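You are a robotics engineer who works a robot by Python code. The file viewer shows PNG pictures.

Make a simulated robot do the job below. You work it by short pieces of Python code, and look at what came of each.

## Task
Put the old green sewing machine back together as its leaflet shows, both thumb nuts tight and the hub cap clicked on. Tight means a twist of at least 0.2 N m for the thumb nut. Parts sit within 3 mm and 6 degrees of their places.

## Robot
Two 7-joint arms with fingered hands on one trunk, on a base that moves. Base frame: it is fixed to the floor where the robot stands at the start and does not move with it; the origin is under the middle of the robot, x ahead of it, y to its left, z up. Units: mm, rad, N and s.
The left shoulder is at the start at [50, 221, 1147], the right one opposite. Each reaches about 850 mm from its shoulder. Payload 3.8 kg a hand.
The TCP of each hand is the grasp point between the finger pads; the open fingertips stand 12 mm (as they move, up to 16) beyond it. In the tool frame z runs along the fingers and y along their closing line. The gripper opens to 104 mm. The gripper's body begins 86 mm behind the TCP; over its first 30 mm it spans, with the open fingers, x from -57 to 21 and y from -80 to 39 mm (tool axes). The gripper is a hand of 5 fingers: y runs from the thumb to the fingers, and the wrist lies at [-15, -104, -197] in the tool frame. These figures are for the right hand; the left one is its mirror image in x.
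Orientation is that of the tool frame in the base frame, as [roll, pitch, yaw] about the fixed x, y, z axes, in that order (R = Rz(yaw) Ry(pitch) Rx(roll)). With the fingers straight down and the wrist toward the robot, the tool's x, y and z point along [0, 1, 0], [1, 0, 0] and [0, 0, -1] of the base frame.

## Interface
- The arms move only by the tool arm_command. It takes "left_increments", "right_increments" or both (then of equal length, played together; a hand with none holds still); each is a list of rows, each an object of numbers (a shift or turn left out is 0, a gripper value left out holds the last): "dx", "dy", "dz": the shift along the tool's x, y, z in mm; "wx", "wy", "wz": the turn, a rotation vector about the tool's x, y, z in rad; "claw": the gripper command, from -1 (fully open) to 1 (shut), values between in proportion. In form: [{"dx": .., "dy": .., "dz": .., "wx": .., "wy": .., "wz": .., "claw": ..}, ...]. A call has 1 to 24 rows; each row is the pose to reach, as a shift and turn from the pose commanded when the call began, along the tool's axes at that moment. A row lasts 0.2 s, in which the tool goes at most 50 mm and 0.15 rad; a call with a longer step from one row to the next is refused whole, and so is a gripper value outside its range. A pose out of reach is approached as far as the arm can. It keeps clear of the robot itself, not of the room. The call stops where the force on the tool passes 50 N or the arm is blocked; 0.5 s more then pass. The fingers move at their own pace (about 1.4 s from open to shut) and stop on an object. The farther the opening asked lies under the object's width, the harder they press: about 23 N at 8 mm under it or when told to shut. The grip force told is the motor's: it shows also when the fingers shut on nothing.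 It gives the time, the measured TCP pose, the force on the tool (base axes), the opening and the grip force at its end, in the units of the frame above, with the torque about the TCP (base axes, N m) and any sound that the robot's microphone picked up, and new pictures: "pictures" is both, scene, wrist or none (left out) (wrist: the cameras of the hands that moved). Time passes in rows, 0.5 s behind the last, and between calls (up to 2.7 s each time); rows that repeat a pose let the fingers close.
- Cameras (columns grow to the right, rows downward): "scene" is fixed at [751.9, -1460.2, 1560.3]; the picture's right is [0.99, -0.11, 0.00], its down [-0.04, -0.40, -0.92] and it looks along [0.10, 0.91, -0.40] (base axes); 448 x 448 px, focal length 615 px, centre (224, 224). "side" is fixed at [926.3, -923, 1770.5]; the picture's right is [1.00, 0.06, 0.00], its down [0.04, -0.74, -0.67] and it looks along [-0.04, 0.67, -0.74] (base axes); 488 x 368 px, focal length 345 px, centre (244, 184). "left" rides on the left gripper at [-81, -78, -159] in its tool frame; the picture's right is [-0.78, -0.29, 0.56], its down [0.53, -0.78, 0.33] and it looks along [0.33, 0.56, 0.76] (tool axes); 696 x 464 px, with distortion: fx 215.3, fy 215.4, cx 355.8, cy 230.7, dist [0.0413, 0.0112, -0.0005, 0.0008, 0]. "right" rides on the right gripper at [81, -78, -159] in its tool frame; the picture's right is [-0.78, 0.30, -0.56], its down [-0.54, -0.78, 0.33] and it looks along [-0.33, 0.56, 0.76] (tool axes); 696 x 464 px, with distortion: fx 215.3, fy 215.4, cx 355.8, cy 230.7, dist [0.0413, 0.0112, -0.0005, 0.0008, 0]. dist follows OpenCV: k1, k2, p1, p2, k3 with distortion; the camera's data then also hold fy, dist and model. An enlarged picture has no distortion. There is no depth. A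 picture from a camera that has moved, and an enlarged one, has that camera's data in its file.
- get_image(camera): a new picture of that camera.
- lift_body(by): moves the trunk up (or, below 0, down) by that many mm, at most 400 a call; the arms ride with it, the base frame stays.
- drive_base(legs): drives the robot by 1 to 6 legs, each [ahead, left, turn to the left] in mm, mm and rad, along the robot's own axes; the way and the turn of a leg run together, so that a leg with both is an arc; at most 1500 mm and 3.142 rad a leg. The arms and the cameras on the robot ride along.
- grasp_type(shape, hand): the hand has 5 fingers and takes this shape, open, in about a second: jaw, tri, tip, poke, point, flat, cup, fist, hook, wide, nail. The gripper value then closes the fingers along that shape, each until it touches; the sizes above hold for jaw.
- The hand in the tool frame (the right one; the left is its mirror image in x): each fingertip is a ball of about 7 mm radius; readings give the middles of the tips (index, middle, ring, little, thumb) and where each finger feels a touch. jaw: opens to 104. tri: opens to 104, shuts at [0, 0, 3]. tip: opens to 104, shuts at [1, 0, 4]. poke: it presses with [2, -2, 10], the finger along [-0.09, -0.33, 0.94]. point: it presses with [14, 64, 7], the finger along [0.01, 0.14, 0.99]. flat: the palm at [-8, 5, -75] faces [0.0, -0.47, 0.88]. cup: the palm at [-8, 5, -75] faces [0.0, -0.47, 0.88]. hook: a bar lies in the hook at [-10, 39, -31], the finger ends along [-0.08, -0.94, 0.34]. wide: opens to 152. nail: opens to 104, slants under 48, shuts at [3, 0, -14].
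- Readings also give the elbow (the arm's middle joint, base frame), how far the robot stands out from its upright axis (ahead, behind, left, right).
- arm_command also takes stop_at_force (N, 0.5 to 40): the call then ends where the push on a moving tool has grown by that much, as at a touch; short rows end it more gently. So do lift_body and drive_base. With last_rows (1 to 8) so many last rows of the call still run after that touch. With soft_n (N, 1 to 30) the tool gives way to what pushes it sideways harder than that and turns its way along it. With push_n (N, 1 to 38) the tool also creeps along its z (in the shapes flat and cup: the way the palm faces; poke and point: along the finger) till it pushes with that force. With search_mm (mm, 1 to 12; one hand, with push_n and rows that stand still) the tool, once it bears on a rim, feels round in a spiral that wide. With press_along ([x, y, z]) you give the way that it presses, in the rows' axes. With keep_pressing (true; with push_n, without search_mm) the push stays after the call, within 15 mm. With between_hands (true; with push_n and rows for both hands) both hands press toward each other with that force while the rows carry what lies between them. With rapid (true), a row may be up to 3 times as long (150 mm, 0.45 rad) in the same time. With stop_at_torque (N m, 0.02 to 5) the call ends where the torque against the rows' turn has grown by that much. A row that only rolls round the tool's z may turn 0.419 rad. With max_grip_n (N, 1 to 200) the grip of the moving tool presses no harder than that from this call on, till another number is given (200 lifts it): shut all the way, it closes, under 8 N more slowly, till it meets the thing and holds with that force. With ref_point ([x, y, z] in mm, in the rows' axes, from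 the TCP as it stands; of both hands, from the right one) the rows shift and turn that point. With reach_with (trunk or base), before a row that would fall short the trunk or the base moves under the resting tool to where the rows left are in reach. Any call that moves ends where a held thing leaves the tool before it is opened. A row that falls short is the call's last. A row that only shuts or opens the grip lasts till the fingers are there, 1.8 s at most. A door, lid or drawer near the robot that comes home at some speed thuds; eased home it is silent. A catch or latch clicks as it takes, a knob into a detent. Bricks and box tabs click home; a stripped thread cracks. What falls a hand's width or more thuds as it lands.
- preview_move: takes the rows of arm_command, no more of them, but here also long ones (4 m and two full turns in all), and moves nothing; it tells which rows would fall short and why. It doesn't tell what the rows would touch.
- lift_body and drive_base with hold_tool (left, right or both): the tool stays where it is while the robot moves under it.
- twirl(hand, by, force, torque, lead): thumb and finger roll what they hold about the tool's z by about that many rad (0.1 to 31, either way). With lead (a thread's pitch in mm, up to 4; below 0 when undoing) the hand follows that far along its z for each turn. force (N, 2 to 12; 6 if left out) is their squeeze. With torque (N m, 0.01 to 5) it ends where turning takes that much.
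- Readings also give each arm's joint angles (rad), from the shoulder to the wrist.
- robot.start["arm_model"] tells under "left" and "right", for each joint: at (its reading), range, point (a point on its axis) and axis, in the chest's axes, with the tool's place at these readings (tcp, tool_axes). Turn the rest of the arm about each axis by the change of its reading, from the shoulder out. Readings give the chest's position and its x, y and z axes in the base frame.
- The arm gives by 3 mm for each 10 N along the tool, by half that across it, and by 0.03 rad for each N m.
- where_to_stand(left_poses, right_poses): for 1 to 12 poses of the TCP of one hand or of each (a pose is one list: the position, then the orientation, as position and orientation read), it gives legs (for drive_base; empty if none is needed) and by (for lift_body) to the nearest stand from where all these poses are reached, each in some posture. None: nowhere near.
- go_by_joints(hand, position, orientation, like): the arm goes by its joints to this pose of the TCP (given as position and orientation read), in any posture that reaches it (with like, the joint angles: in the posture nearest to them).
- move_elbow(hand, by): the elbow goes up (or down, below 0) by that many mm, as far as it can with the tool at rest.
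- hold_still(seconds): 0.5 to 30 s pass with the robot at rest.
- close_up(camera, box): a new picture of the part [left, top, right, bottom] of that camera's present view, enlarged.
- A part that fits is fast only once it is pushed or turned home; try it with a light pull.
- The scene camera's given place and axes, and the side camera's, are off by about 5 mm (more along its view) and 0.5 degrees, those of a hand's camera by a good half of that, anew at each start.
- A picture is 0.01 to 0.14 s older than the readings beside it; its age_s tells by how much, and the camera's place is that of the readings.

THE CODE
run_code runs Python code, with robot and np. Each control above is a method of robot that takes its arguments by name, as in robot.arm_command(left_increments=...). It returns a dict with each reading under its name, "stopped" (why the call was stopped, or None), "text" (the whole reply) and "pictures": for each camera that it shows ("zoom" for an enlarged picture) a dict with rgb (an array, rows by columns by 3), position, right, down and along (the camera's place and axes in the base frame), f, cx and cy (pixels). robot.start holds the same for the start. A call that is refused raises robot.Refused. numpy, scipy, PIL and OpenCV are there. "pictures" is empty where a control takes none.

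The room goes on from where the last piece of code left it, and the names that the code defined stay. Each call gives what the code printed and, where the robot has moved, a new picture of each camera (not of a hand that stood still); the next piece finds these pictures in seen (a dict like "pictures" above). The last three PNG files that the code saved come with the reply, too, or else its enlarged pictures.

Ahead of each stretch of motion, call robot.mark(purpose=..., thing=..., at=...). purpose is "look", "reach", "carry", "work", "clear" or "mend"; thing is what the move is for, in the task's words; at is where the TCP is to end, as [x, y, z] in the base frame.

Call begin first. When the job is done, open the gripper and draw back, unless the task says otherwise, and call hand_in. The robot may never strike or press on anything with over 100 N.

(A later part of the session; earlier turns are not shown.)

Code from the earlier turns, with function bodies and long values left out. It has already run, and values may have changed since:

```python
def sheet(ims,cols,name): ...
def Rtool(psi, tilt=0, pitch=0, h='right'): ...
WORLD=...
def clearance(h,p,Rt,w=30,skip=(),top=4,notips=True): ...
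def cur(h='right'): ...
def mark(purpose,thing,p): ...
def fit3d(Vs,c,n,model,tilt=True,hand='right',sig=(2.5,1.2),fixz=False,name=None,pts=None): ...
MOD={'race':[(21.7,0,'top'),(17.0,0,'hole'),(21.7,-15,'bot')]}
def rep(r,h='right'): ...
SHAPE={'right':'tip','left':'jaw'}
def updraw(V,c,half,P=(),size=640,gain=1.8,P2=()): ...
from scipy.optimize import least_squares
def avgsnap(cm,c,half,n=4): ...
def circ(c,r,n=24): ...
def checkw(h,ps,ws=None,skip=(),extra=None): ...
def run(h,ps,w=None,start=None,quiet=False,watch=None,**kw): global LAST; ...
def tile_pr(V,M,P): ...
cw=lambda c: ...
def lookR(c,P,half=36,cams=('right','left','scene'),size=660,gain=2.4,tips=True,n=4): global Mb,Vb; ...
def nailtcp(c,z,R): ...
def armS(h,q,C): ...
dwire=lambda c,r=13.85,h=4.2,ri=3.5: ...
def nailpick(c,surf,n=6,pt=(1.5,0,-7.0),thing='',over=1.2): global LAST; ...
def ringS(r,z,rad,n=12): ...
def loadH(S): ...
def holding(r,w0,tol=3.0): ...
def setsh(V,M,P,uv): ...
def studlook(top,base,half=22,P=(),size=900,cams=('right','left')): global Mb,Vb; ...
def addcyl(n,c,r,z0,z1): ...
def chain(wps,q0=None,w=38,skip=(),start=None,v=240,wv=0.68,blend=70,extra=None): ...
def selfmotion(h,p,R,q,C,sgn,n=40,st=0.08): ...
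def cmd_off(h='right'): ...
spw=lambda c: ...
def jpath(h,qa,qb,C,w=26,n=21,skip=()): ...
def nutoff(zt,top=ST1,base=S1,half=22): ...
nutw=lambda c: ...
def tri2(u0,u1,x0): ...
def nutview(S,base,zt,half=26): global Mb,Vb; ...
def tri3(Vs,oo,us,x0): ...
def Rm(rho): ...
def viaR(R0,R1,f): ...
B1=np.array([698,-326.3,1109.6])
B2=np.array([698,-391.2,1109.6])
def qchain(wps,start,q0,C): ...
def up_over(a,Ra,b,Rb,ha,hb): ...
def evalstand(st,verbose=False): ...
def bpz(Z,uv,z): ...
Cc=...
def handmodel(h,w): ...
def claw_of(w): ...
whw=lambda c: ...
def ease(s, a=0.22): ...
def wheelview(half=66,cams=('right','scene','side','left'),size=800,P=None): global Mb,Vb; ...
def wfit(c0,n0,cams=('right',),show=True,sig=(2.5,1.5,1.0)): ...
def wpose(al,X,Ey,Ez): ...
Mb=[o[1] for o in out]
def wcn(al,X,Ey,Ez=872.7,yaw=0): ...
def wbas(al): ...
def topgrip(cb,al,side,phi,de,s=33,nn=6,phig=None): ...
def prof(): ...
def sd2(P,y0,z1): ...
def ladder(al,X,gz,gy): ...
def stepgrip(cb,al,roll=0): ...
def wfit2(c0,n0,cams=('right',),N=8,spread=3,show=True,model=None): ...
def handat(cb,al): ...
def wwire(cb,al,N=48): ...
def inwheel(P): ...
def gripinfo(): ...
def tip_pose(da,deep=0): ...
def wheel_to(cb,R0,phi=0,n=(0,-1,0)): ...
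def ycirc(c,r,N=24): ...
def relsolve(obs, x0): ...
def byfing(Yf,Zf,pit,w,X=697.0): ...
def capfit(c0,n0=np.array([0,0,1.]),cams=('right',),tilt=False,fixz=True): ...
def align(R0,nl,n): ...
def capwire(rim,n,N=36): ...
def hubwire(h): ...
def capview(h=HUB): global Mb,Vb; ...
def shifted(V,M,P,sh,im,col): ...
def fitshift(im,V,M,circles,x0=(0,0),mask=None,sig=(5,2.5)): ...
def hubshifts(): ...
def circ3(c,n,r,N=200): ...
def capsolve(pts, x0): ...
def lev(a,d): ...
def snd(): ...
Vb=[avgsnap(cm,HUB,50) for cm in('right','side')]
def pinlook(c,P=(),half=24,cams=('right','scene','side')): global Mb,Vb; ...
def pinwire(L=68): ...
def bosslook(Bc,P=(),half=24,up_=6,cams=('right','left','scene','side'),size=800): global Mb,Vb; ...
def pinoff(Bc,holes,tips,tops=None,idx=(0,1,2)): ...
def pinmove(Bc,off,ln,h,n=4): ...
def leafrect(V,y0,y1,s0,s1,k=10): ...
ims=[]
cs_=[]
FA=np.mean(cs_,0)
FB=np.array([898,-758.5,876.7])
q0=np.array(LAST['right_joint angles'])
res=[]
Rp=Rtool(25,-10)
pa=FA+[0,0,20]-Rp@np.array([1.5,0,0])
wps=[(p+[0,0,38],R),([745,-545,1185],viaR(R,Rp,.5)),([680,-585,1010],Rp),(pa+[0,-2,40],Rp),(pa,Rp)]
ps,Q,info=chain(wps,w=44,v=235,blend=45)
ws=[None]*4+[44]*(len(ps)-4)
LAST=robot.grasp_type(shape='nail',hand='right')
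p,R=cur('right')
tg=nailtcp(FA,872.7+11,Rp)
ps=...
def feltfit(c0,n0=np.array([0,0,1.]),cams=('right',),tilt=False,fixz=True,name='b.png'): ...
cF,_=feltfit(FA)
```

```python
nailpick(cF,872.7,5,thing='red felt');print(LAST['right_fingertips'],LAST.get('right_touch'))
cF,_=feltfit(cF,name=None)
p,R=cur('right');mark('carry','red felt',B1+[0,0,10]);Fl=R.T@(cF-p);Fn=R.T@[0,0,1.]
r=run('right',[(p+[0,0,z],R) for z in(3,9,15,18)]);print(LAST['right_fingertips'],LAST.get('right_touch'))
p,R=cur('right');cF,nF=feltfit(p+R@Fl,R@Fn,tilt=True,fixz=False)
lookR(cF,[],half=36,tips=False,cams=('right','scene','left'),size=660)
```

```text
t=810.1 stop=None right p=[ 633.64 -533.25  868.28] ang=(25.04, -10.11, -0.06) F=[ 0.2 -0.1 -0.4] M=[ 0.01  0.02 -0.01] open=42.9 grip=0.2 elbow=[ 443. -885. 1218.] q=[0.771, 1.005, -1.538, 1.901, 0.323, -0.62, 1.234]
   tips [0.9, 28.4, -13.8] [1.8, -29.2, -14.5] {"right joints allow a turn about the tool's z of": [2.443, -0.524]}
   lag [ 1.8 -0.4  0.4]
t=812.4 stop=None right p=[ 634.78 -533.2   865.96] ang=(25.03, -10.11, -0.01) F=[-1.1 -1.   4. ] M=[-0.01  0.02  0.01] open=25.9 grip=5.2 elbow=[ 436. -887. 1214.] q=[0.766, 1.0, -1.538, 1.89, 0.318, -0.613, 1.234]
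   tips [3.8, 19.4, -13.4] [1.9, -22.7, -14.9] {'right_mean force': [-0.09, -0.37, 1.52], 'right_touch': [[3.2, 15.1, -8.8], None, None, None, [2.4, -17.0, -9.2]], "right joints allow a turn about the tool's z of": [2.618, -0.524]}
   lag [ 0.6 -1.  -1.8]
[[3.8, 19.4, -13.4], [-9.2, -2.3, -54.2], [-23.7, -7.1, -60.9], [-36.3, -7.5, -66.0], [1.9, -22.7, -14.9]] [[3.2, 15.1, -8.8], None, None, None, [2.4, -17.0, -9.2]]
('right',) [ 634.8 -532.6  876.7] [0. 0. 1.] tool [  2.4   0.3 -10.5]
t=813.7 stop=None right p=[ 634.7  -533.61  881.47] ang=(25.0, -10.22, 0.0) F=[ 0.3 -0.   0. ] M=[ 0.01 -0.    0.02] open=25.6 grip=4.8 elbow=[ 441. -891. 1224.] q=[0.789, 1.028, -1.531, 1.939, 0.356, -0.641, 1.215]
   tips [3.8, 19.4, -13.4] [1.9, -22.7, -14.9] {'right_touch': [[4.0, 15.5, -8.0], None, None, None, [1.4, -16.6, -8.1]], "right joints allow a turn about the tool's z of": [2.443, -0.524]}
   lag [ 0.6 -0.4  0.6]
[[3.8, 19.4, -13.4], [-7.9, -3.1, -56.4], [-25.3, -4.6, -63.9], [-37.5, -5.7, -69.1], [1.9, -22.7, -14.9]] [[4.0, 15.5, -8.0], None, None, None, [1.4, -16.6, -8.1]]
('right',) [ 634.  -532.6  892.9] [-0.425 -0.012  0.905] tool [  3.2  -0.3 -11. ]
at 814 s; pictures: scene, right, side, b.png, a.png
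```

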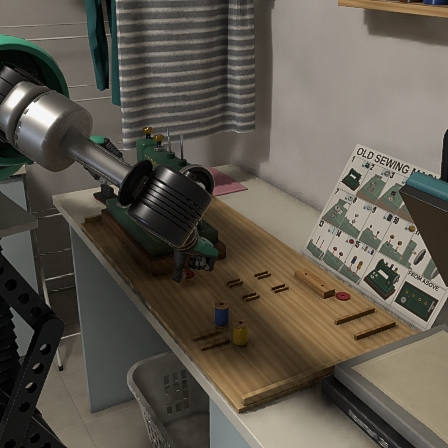

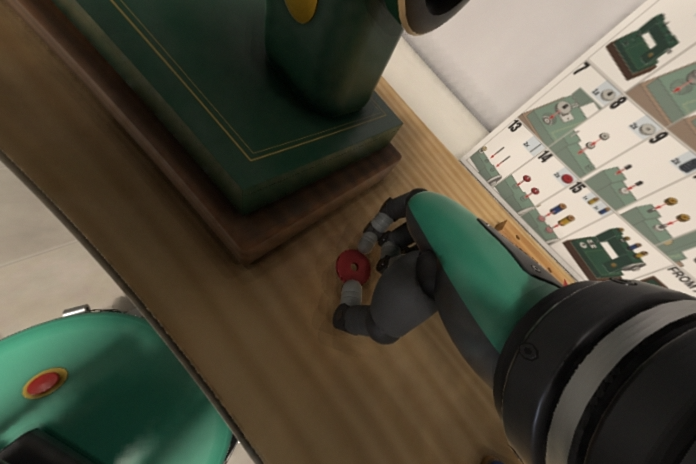

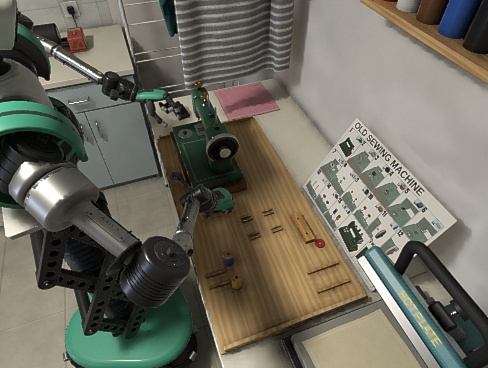

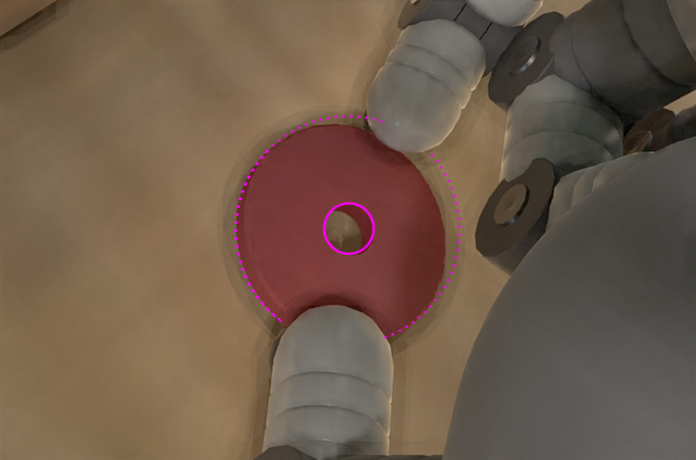

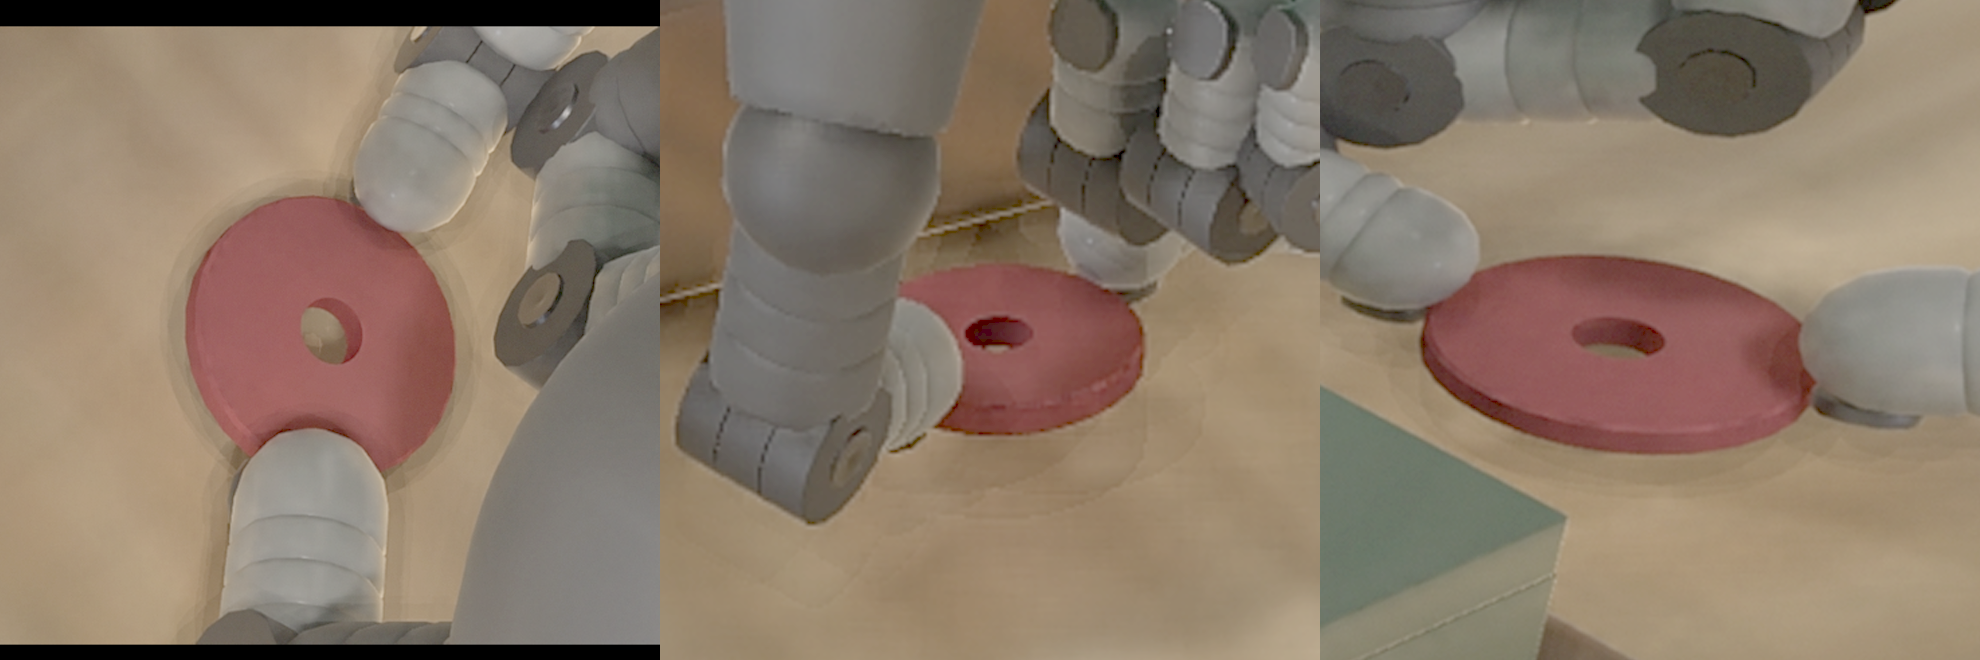

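```python
p,R=cur('right');WORLD.pop('feltA',None);Rb=Rtool(45,-10);PT1=B1+[-3,3.8,62];pb=PT1+[0,0,11.6]-Rb@Fl
wps=[(p+[8,-10,45],R),([690,-585,1020],R),([755,-520,1190],viaR(R,Rb,.5)),(pb+[16,-18,24],Rb),(pb,Rb)]
ps,Q,info=chain(wps,w=30,v=220,blend=40);print(info)
feltS=np.c_[Fl+np.array([0,0,2])+13.5*np.c_[np.cos(np.arange(12)*.524),np.sin(np.arange(12)*.524),np.zeros(12)],np.full(12,3.)]
hc=checkw('right',ps,extra=feltS)
assert min(c[1] for c in hc[1:-5])>14
mark('carry','red felt',pb-[0,0,62])
r=run('right',ps,watch=.5);print(LAST['right_fingertips'],LAST.get('right_touch'))
def toplook(PT,half=28,cams=('left','scene','right','side'),up_=4,size=800,P=()):
    global Vb,Mb
    c=PT+[0,0,up_];Vb=[avgsnap(cm,c,half+10) for cm in cams]
    out=[updraw(V,c,half,P=P,P2=circ(PT,2,8)[0],size=size,gain=2.2) for V in Vb];Mb=[o[1] for o in out];sheet([o[0] for o in out],2,'a.png')
toplook(PT1)
```

```text
{'n': 19, 'err': 0.0, 'm': 0.45, 'dq': 0.18, 'q6min': 0.64, 'arm': (153, 'wheel'), 'hand': ('tips/pin1', 13.9), 'end': [1.47, 0.49, -1.41, 1.69, 1.25, -1.07, 0.68]}
19 rows; hand [17, 30, 54, 61, 70, 76, 70, 70, 74, 85, 84, 52, 31, 33, 23, 13, 7, 5, 4] ('load/pin1', 4.5) arm (153, 'wheel') ikerr 0.0 margin 0.44 end [ 1.48  0.49 -1.41  1.69  1.25 -1.07  0.68]
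  steps 43 0.041 every row is in reach
t=817.8 stop=None right p=[ 694.93 -322.31 1171.45] ang=(45.27, -9.97, 0.04) F=[ 0.2 -0.7  0. ] M=[ 0.01  0.01 -0.04] open=24.8 grip=5.0 elbow=[ 561. -745. 1319.] q=[1.475, 0.492, -1.395, 1.696, 1.258, -1.084, 0.675]
   tips [3.8, 19.4, -13.4] [1.9, -22.7, -14.9] {'right_touch': [[2.8, 15.1, -7.6], None, None, None, [1.0, -16.0, -7.4]], "right joints allow a turn about the tool's z of": [2.269, -1.92]}
   lag [ 0.2 -1.6  2.1]
[[3.8, 19.4, -13.4], [-7.9, -3.1, -56.4], [-25.3, -4.6, -63.9], [-37.5, -5.7, -69.1], [1.9, -22.7, -14.9]] [[2.8, 15.1, -7.6], None, None, None, [1.0, -16.0, -7.4]]
at 818 s; pictures: scene, right, side, a.png
```

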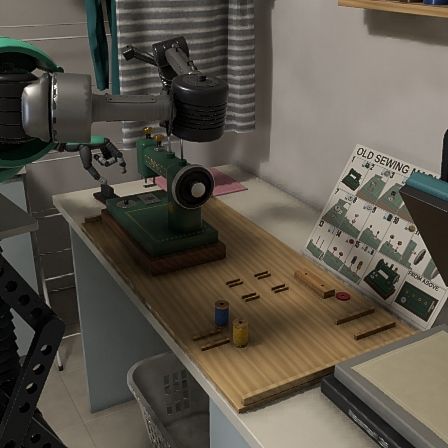

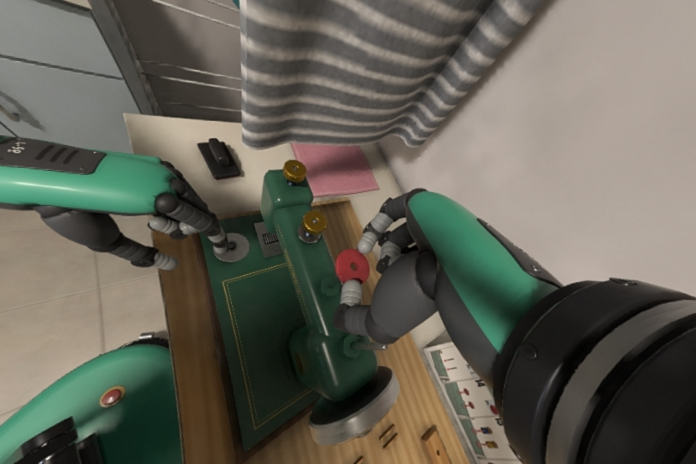

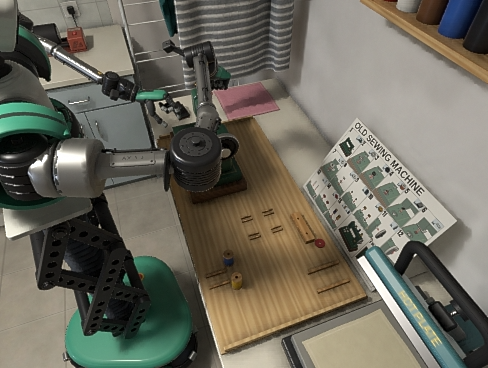

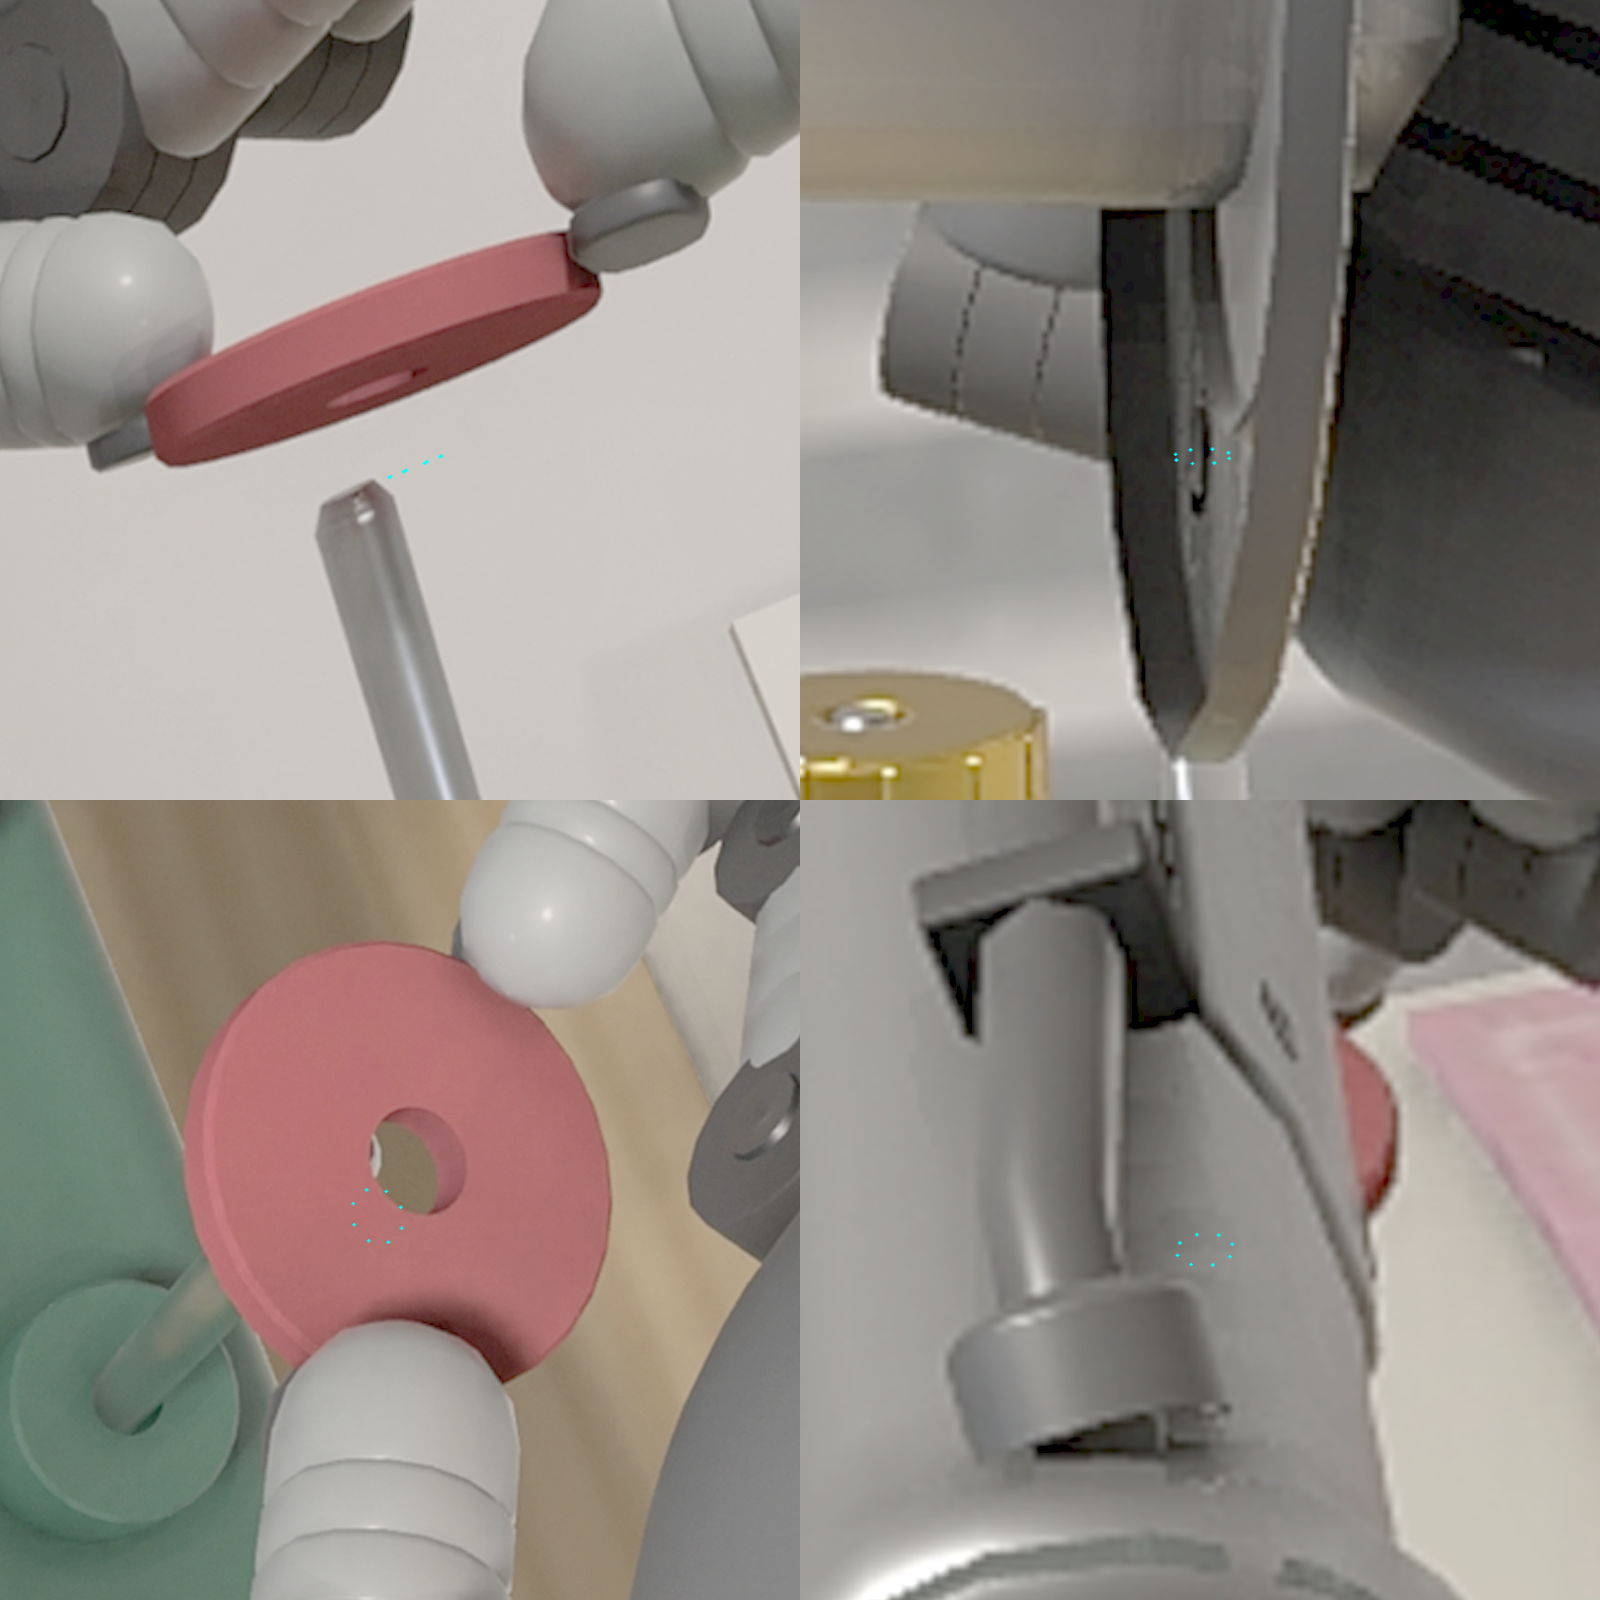

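```python
def holeoff(PT,pins,holes,idx):
    x,res=relsolve([(Vb[i],Mb[i],PT,a,h) for i,a,h in zip(idx,pins,holes)],PT+[0,0,6]);print('hole - pin top',(x-PT).round(1),res);return x-PT
off=holeoff(PT1,[(350,492),(352,353)],[(378,388),(390,374)],(0,2))
p,R=cur('right');d=np.array([0,0,2.2])-off
r=run('right',[(p+d*np.array([min(1,f*1.5),min(1,f*1.5),f]),R) for f in(.35,.8,1)]);print((cur('right')[0]-p).round(1))
toplook(PT1,half=22,cams=('left','right'),size=900)
```

```text
hole - pin top [-0.7 -2.9  5.2] [-0.36 -0.   -0.    0.14]
t=818.5 stop=None right p=[ 694.04 -319.83 1169.65] ang=(45.32, -9.95, 0.03) F=[0.1 0.1 0.8] M=[0.03 0.01 0.01] open=24.8 grip=5.4 elbow=[ 559. -742. 1321.] q=[1.471, 0.485, -1.398, 1.689, 1.253, -1.08, 0.677]
   tips [3.8, 19.4, -13.4] [1.9, -22.7, -14.9] {'right_touch': [[2.7, 14.6, -8.2], None, None, None, [0.9, -15.7, -7.6]], "right joints allow a turn about the tool's z of": [2.269, -1.745]}
   lag [ 2.  -1.2  0.9]
[-0.9  2.5 -1.8]
at 819 s; pictures: scene, right, side, a.png
```

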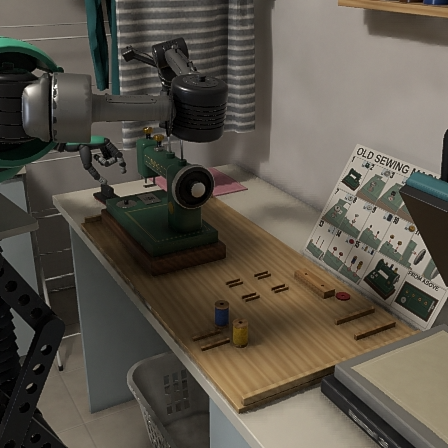

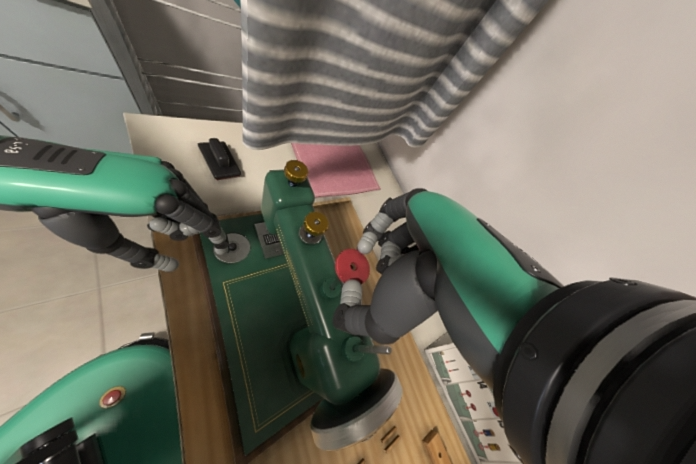

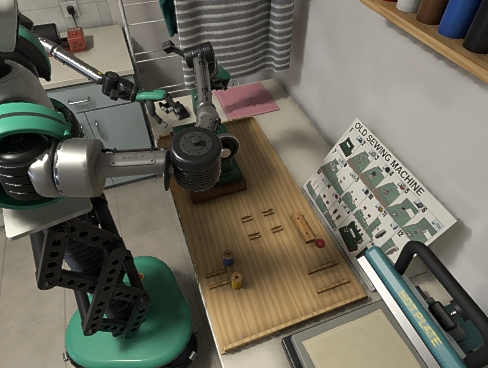

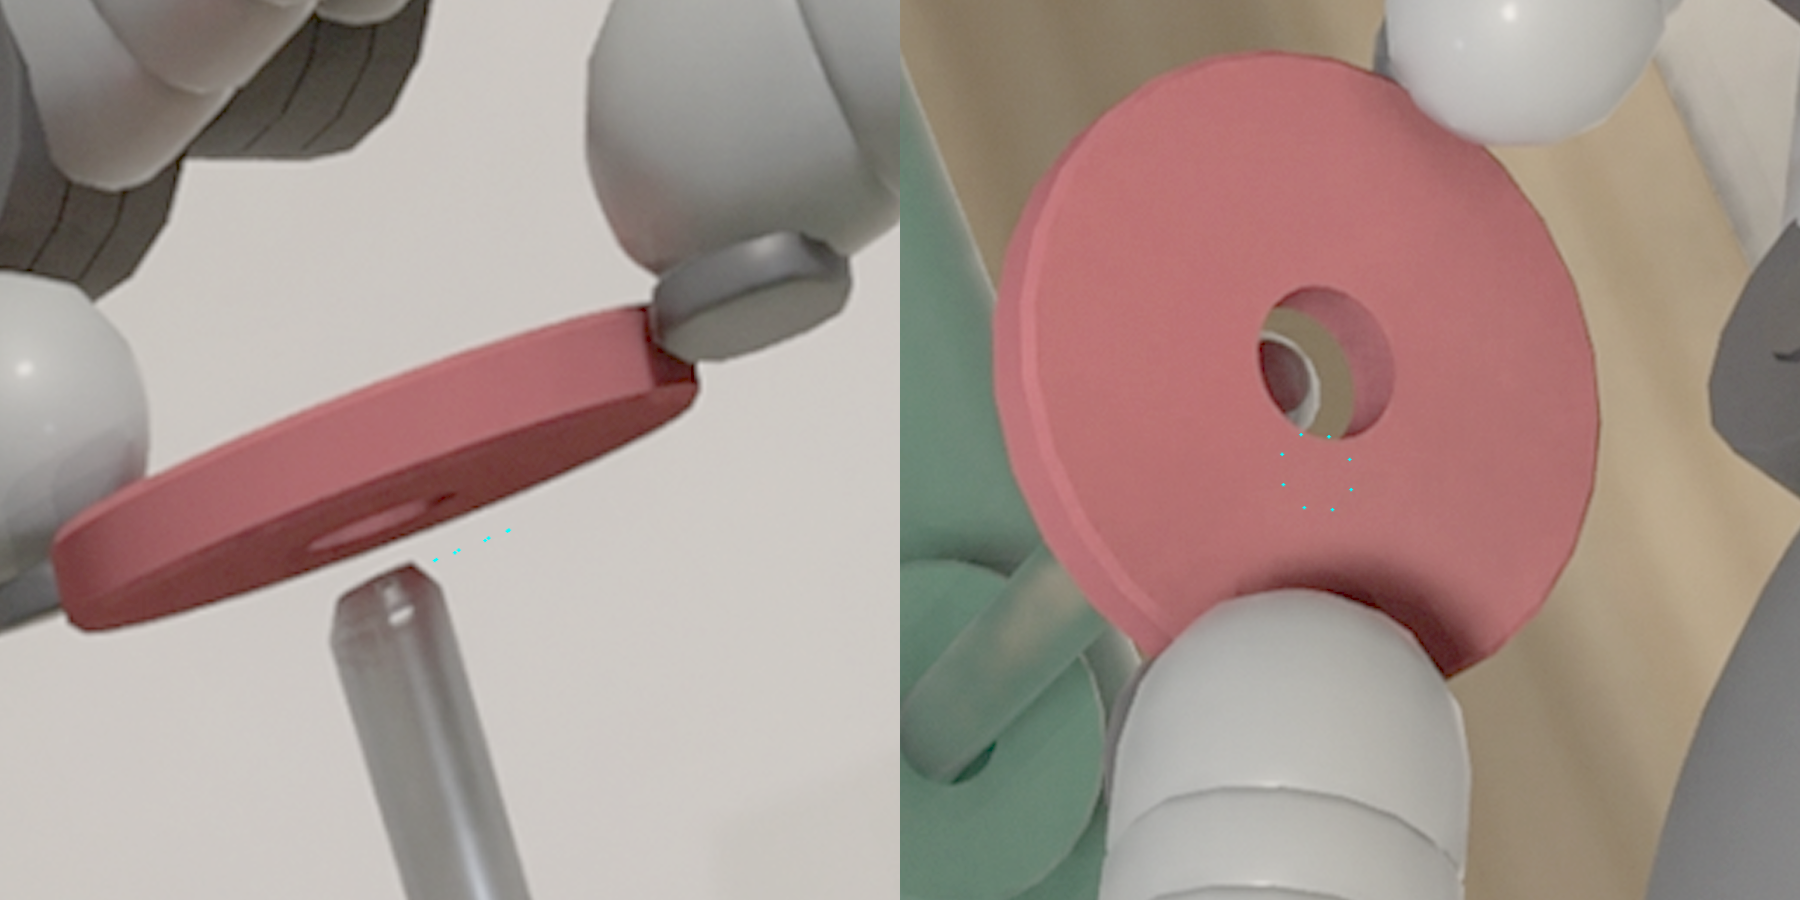

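```python
off=holeoff(PT1,[(376,580),(375,378)],[(380,523),(387,382)],(0,1))
p,R=cur('right');d=-off*[1,1,0]*.9;mark('work','red felt',p+d+[3,-3.8,-62])
ps=[(p+d*f-[0,0,z],R) for f,z in((.9,.5),(1,2.5),(1,5.5),(1,9),(1,13))]
r=run('right',ps,stop_at_force=2.2);p1,R1=cur('right');print((p1-p).round(1),LAST.get('right_touch'))
toplook(PT1-[0,0,12],half=30,cams=('left','right'),size=800)
```

```text
hole - pin top [-0.6 -0.6  2.1] [ 0.  0.  0. -0.]
t=819.9 stop=None right p=[ 696.23 -319.27 1156.71] ang=(45.23, -9.87, 0.03) F=[-0.1  0.8  0.1] M=[ 0.02 -0.02  0.  ] open=24.8 grip=4.7 elbow=[ 560. -741. 1316.] q=[1.45, 0.482, -1.407, 1.681, 1.232, -1.059, 0.675]
   tips [3.8, 19.4, -13.4] [1.9, -22.7, -14.9] {'right_touch': [[2.7, 14.9, -7.8], None, None, None, [0.6, -16.2, -7.4]], "right joints allow a turn about the tool's z of": [2.269, -1.745]}
   lag [ 0.2 -1.5  0.8]
[  2.2   0.6 -12.9] [[2.7, 14.9, -7.8], None, None, None, [0.6, -16.2, -7.4]]
at 820 s; pictures: scene, right, side, a.png
```

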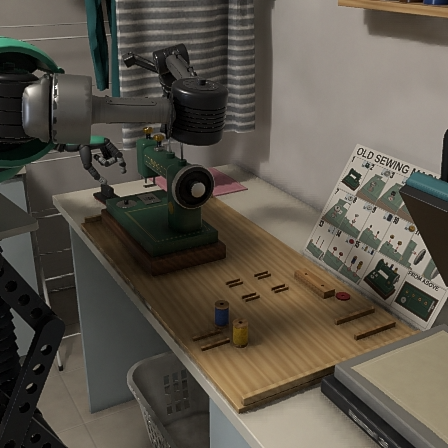

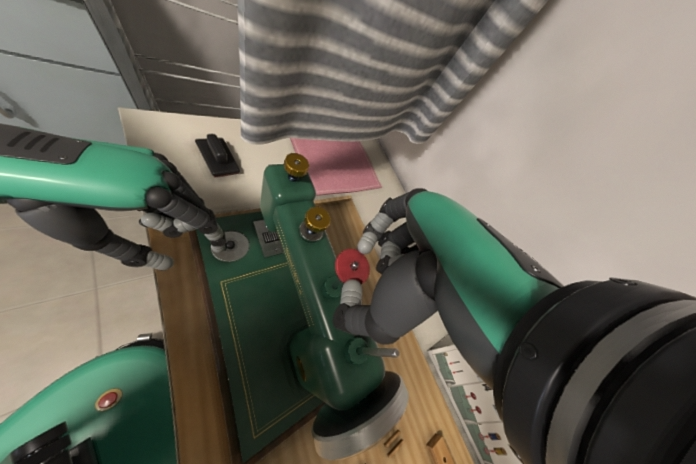

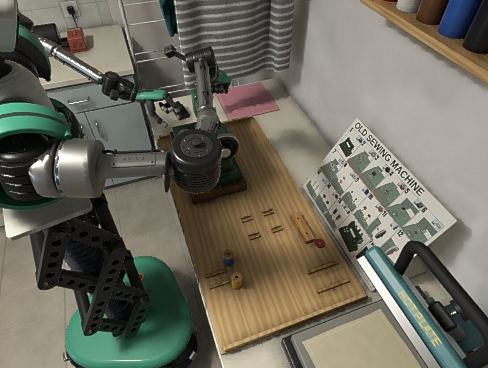

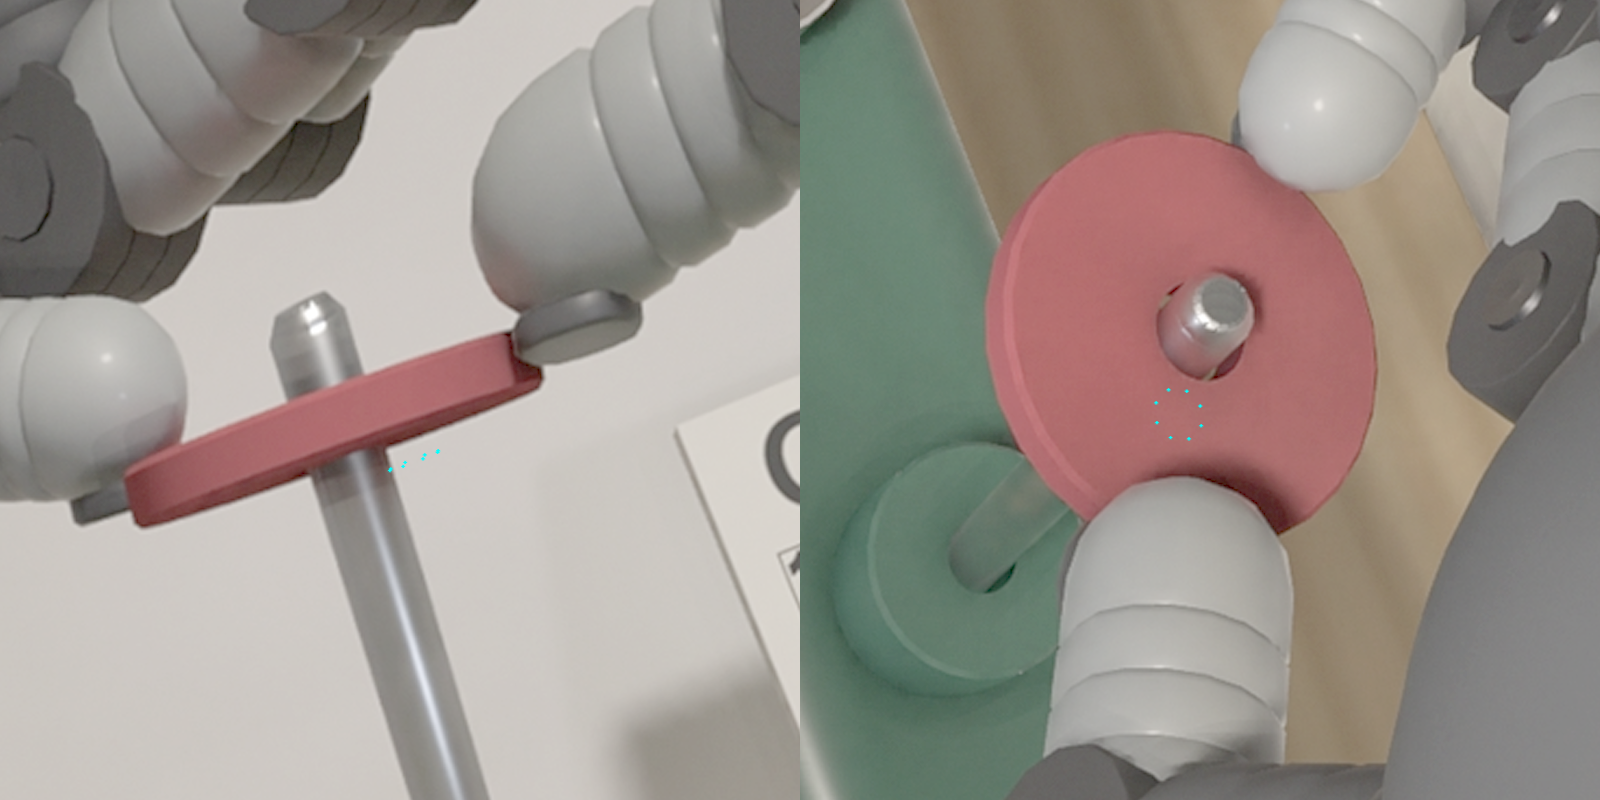

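```python
def f_(d):
    o=list((tile_pr(Vb[1],Mb[1],B1+[d[0],d[1],62])-tile_pr(Vb[1],Mb[1],B1)-(np.array([423,300])-[185,563]))/13)
    a=tile_pr(Vb[0],Mb[0],B1+[d[0],d[1],62])-tile_pr(Vb[0],Mb[0],B1+[d[0]*.4,d[1]*.4,25]);b=np.array([308-449,303-800.])
    return o+[62*(a[0]*b[1]-a[1]*b[0])/np.linalg.norm(a)/np.linalg.norm(b)]
s=least_squares(f_,[0,0]);print(s.x.round(1),s.fun.round(1))
```

```text
[-2.4  6.3] [-0.   1.5  1.5]
at 820 s; pictures: none, as the robot has not moved
```

```python
p,R=cur('right');d=np.array([1.7,-4.0,0])
ps=[(p+d*f-[0,0,z],R) for f,z in((.35,2.5),(.8,7),(1,13),(1,20),(1,27),(1,34),(1,40),(1,44),(1,46))]
r=run('right',ps,stop_at_force=3);p1,R1=cur('right');print((p1-p).round(1),LAST.get('right_touch'))
toplook(B1+[0,0,24],half=48,cams=('left','right'),size=800)
```

```text
t=822.3 stop=None right p=[ 697.72 -323.89 1110.84] ang=(45.26, -9.94, -0.06) F=[ 1.1 -0.   0.7] M=[ 0.01 -0.    0.02] open=24.8 grip=4.7 elbow=[ 559. -746. 1293.] q=[1.372, 0.494, -1.442, 1.677, 1.159, -0.991, 0.675]
   tips [3.8, 19.4, -13.4] [1.9, -22.7, -14.9] {'right_touch': [[3.1, 15.2, -8.6], None, None, None, [0.9, -15.6, -7.7]], "right joints allow a turn about the tool's z of": [2.443, -1.745]}
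   lag [ 0.2 -0.6  0.7]
[  1.5  -4.6 -45.9] [[3.1, 15.2, -8.6], None, None, None, [0.9, -15.6, -7.7]]
at 822 s; pictures: scene, right, side, a.png
```

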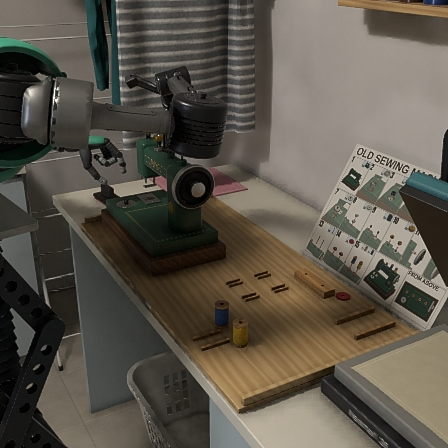

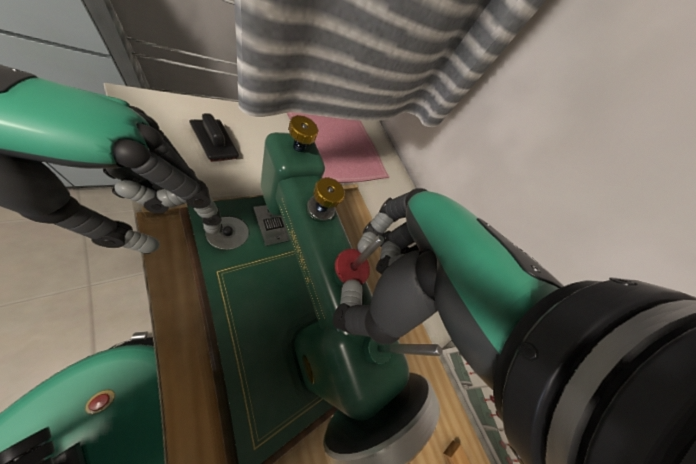

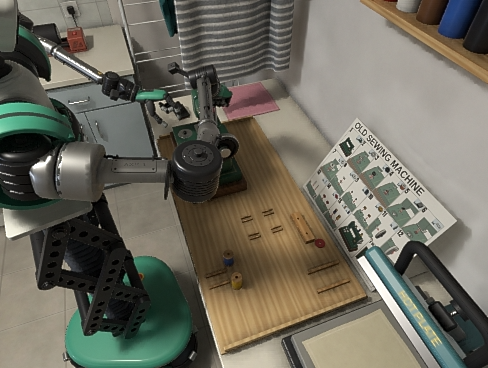

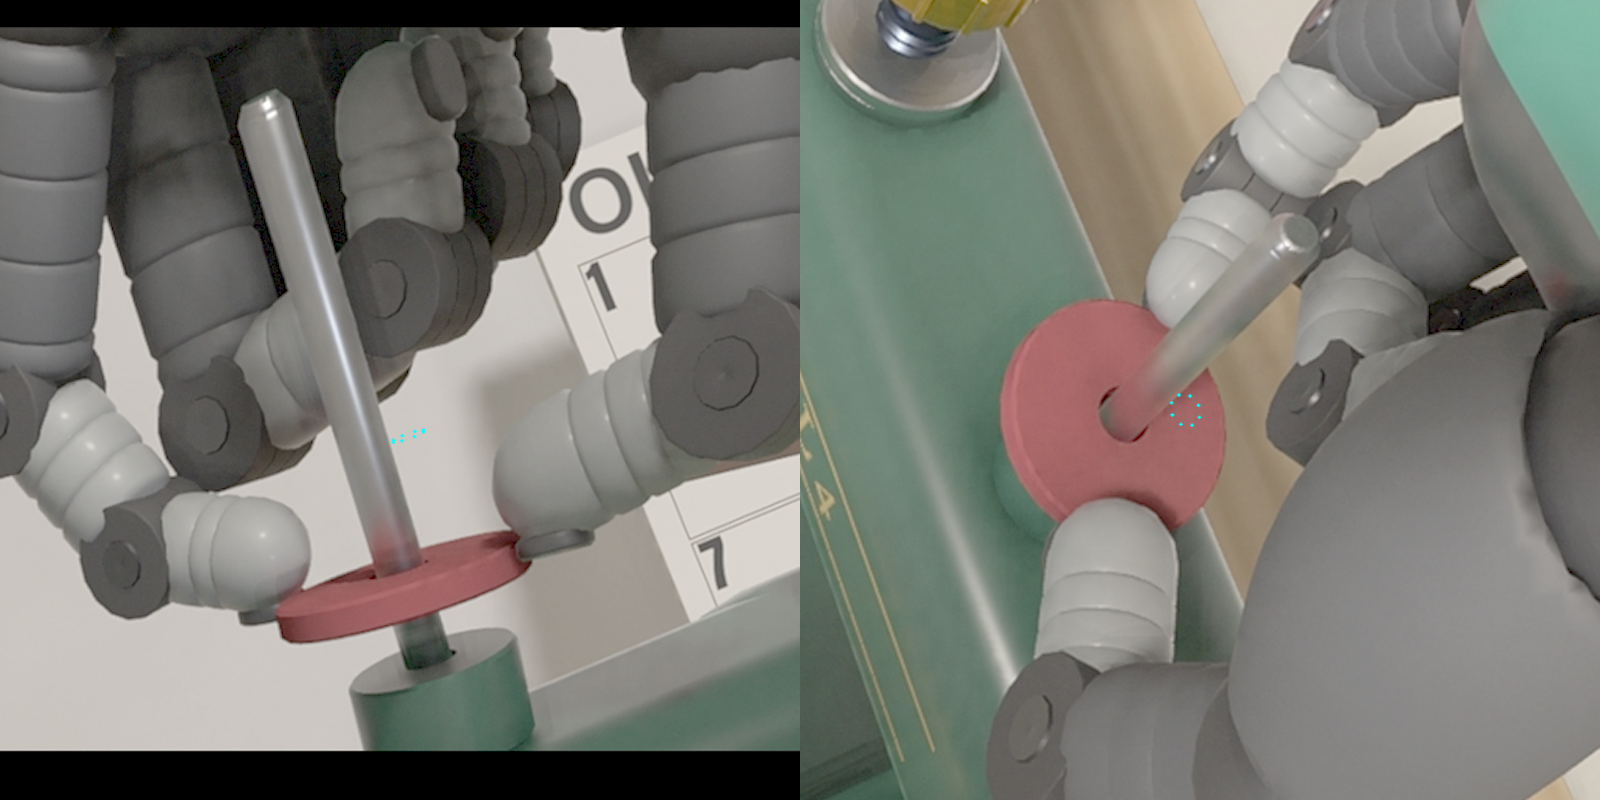

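```python
p,R=cur('right')
r=run('right',[(p-[0,0,z],R) for z in(2.2,4.3,4.8,4.8)],w=[None,None,None,37]);print(LAST.get('right_touch'),snd())
toplook(B1+[0,0,24],half=48,cams=('left','right'),size=700)
p,R=cur('right');q0=np.array(LAST['right_joint angles']);res=[]
for psi in(20,35,50):
    Rp=Rtool(psi,-10);pa=nailtcp(FB,872.7+12,Rp)
    w1=[(p+[0,0,80],R),([800,-500,1170],viaR(R,Rp,.5)),(pa+[-8,-5,70],Rp),(pa,Rp)]
    q1,c1,i1=qchain(w1,(p,R),q0,Cc);cl=clearance('right',nailtcp(FB,872.7,Rp),Rp,42,('feltB','board','table'),top=2)
    for ps2 in(20,45):
        Rb=Rtool(ps2,-10);pb=B2+[0,0,66]
        w2=[(pa+[0,0,60],Rp),([810,-520,1180],viaR(Rp,Rb,.6)),(pb+[10,-10,22],Rb),(pb,Rb)]
        q2,c2,i2=qchain(w2,(pa,Rp),q1,Cc);print(round(c1+c2,2),psi,ps2,i1,i2,cl,clearance('right',B2+[0,0,-4],Rb,40,('pin2','boss2'),top=2))
```

```text
t=824.2 stop=None right p=[ 698.19 -323.8  1106.93] ang=(45.14, -9.88, 0.04) F=[-0.3  0.5  0.2] M=[-0.02  0.01  0.01] open=36.3 grip=0.1 elbow=[ 555. -745. 1291.] q=[1.363, 0.494, -1.445, 1.676, 1.15, -0.983, 0.674]
   tips [0.2, 26.0, -14.2] [2.6, -25.7, -15.2] {"right joints allow a turn about the tool's z of": [2.443, -1.745]}
   lag [-0.3 -0.6 -0.3]
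None []
41.03 20 20 (19, 0.27, 0.27, 0.7, 105) (0, 0.52, 0.52, 0.72, 104) [('tips/holder', 14.8), ('thumb/holder', 21.6)] [('tips/pillar', 15.4), ('tips/arm', 16.2)]
40.84 20 45 (19, 0.27, 0.27, 0.7, 105) (0, 0.51, 0.51, 0.74, 103) [('tips/holder', 14.8), ('thumb/holder', 21.6)] [('thumb/wheel', 9.5), ('tips/wheel', 9.5)]
398.78 35 20 (46, 0.11, 0.11, 0.86, 102) (144, 0.0, 0.0, 1.01, 83) [('tips/holder', 20.9), ('middle/holder', 25.4)] [('tips/pillar', 15.4), ('tips/arm', 16.2)]
363.77 35 45 (46, 0.11, 0.11, 0.86, 102) (126, 0.0, 0.0, 1.01, 89) [('tips/holder', 20.9), ('middle/holder', 25.4)] [('thumb/wheel', 9.5), ('tips/wheel', 9.5)]
460.06 50 20 (79, 0.25, 0.25, 1.0, 100) (144, 0.0, 0.0, 1.18, 85) [('middle/holder', 25.4), ('tips/holder', 25.5)] [('tips/pillar', 15.4), ('tips/arm', 16.2)]
272.46 50 45 (79, 0.25, 0.25, 1.0, 100) (56, 0.39, 0.39, 1.19, 101) [('middle/holder', 25.4), ('tips/holder', 25.5)] [('thumb/wheel', 9.5), ('tips/wheel', 9.5)]
at 824 s; pictures: scene, right, side, a.png
```

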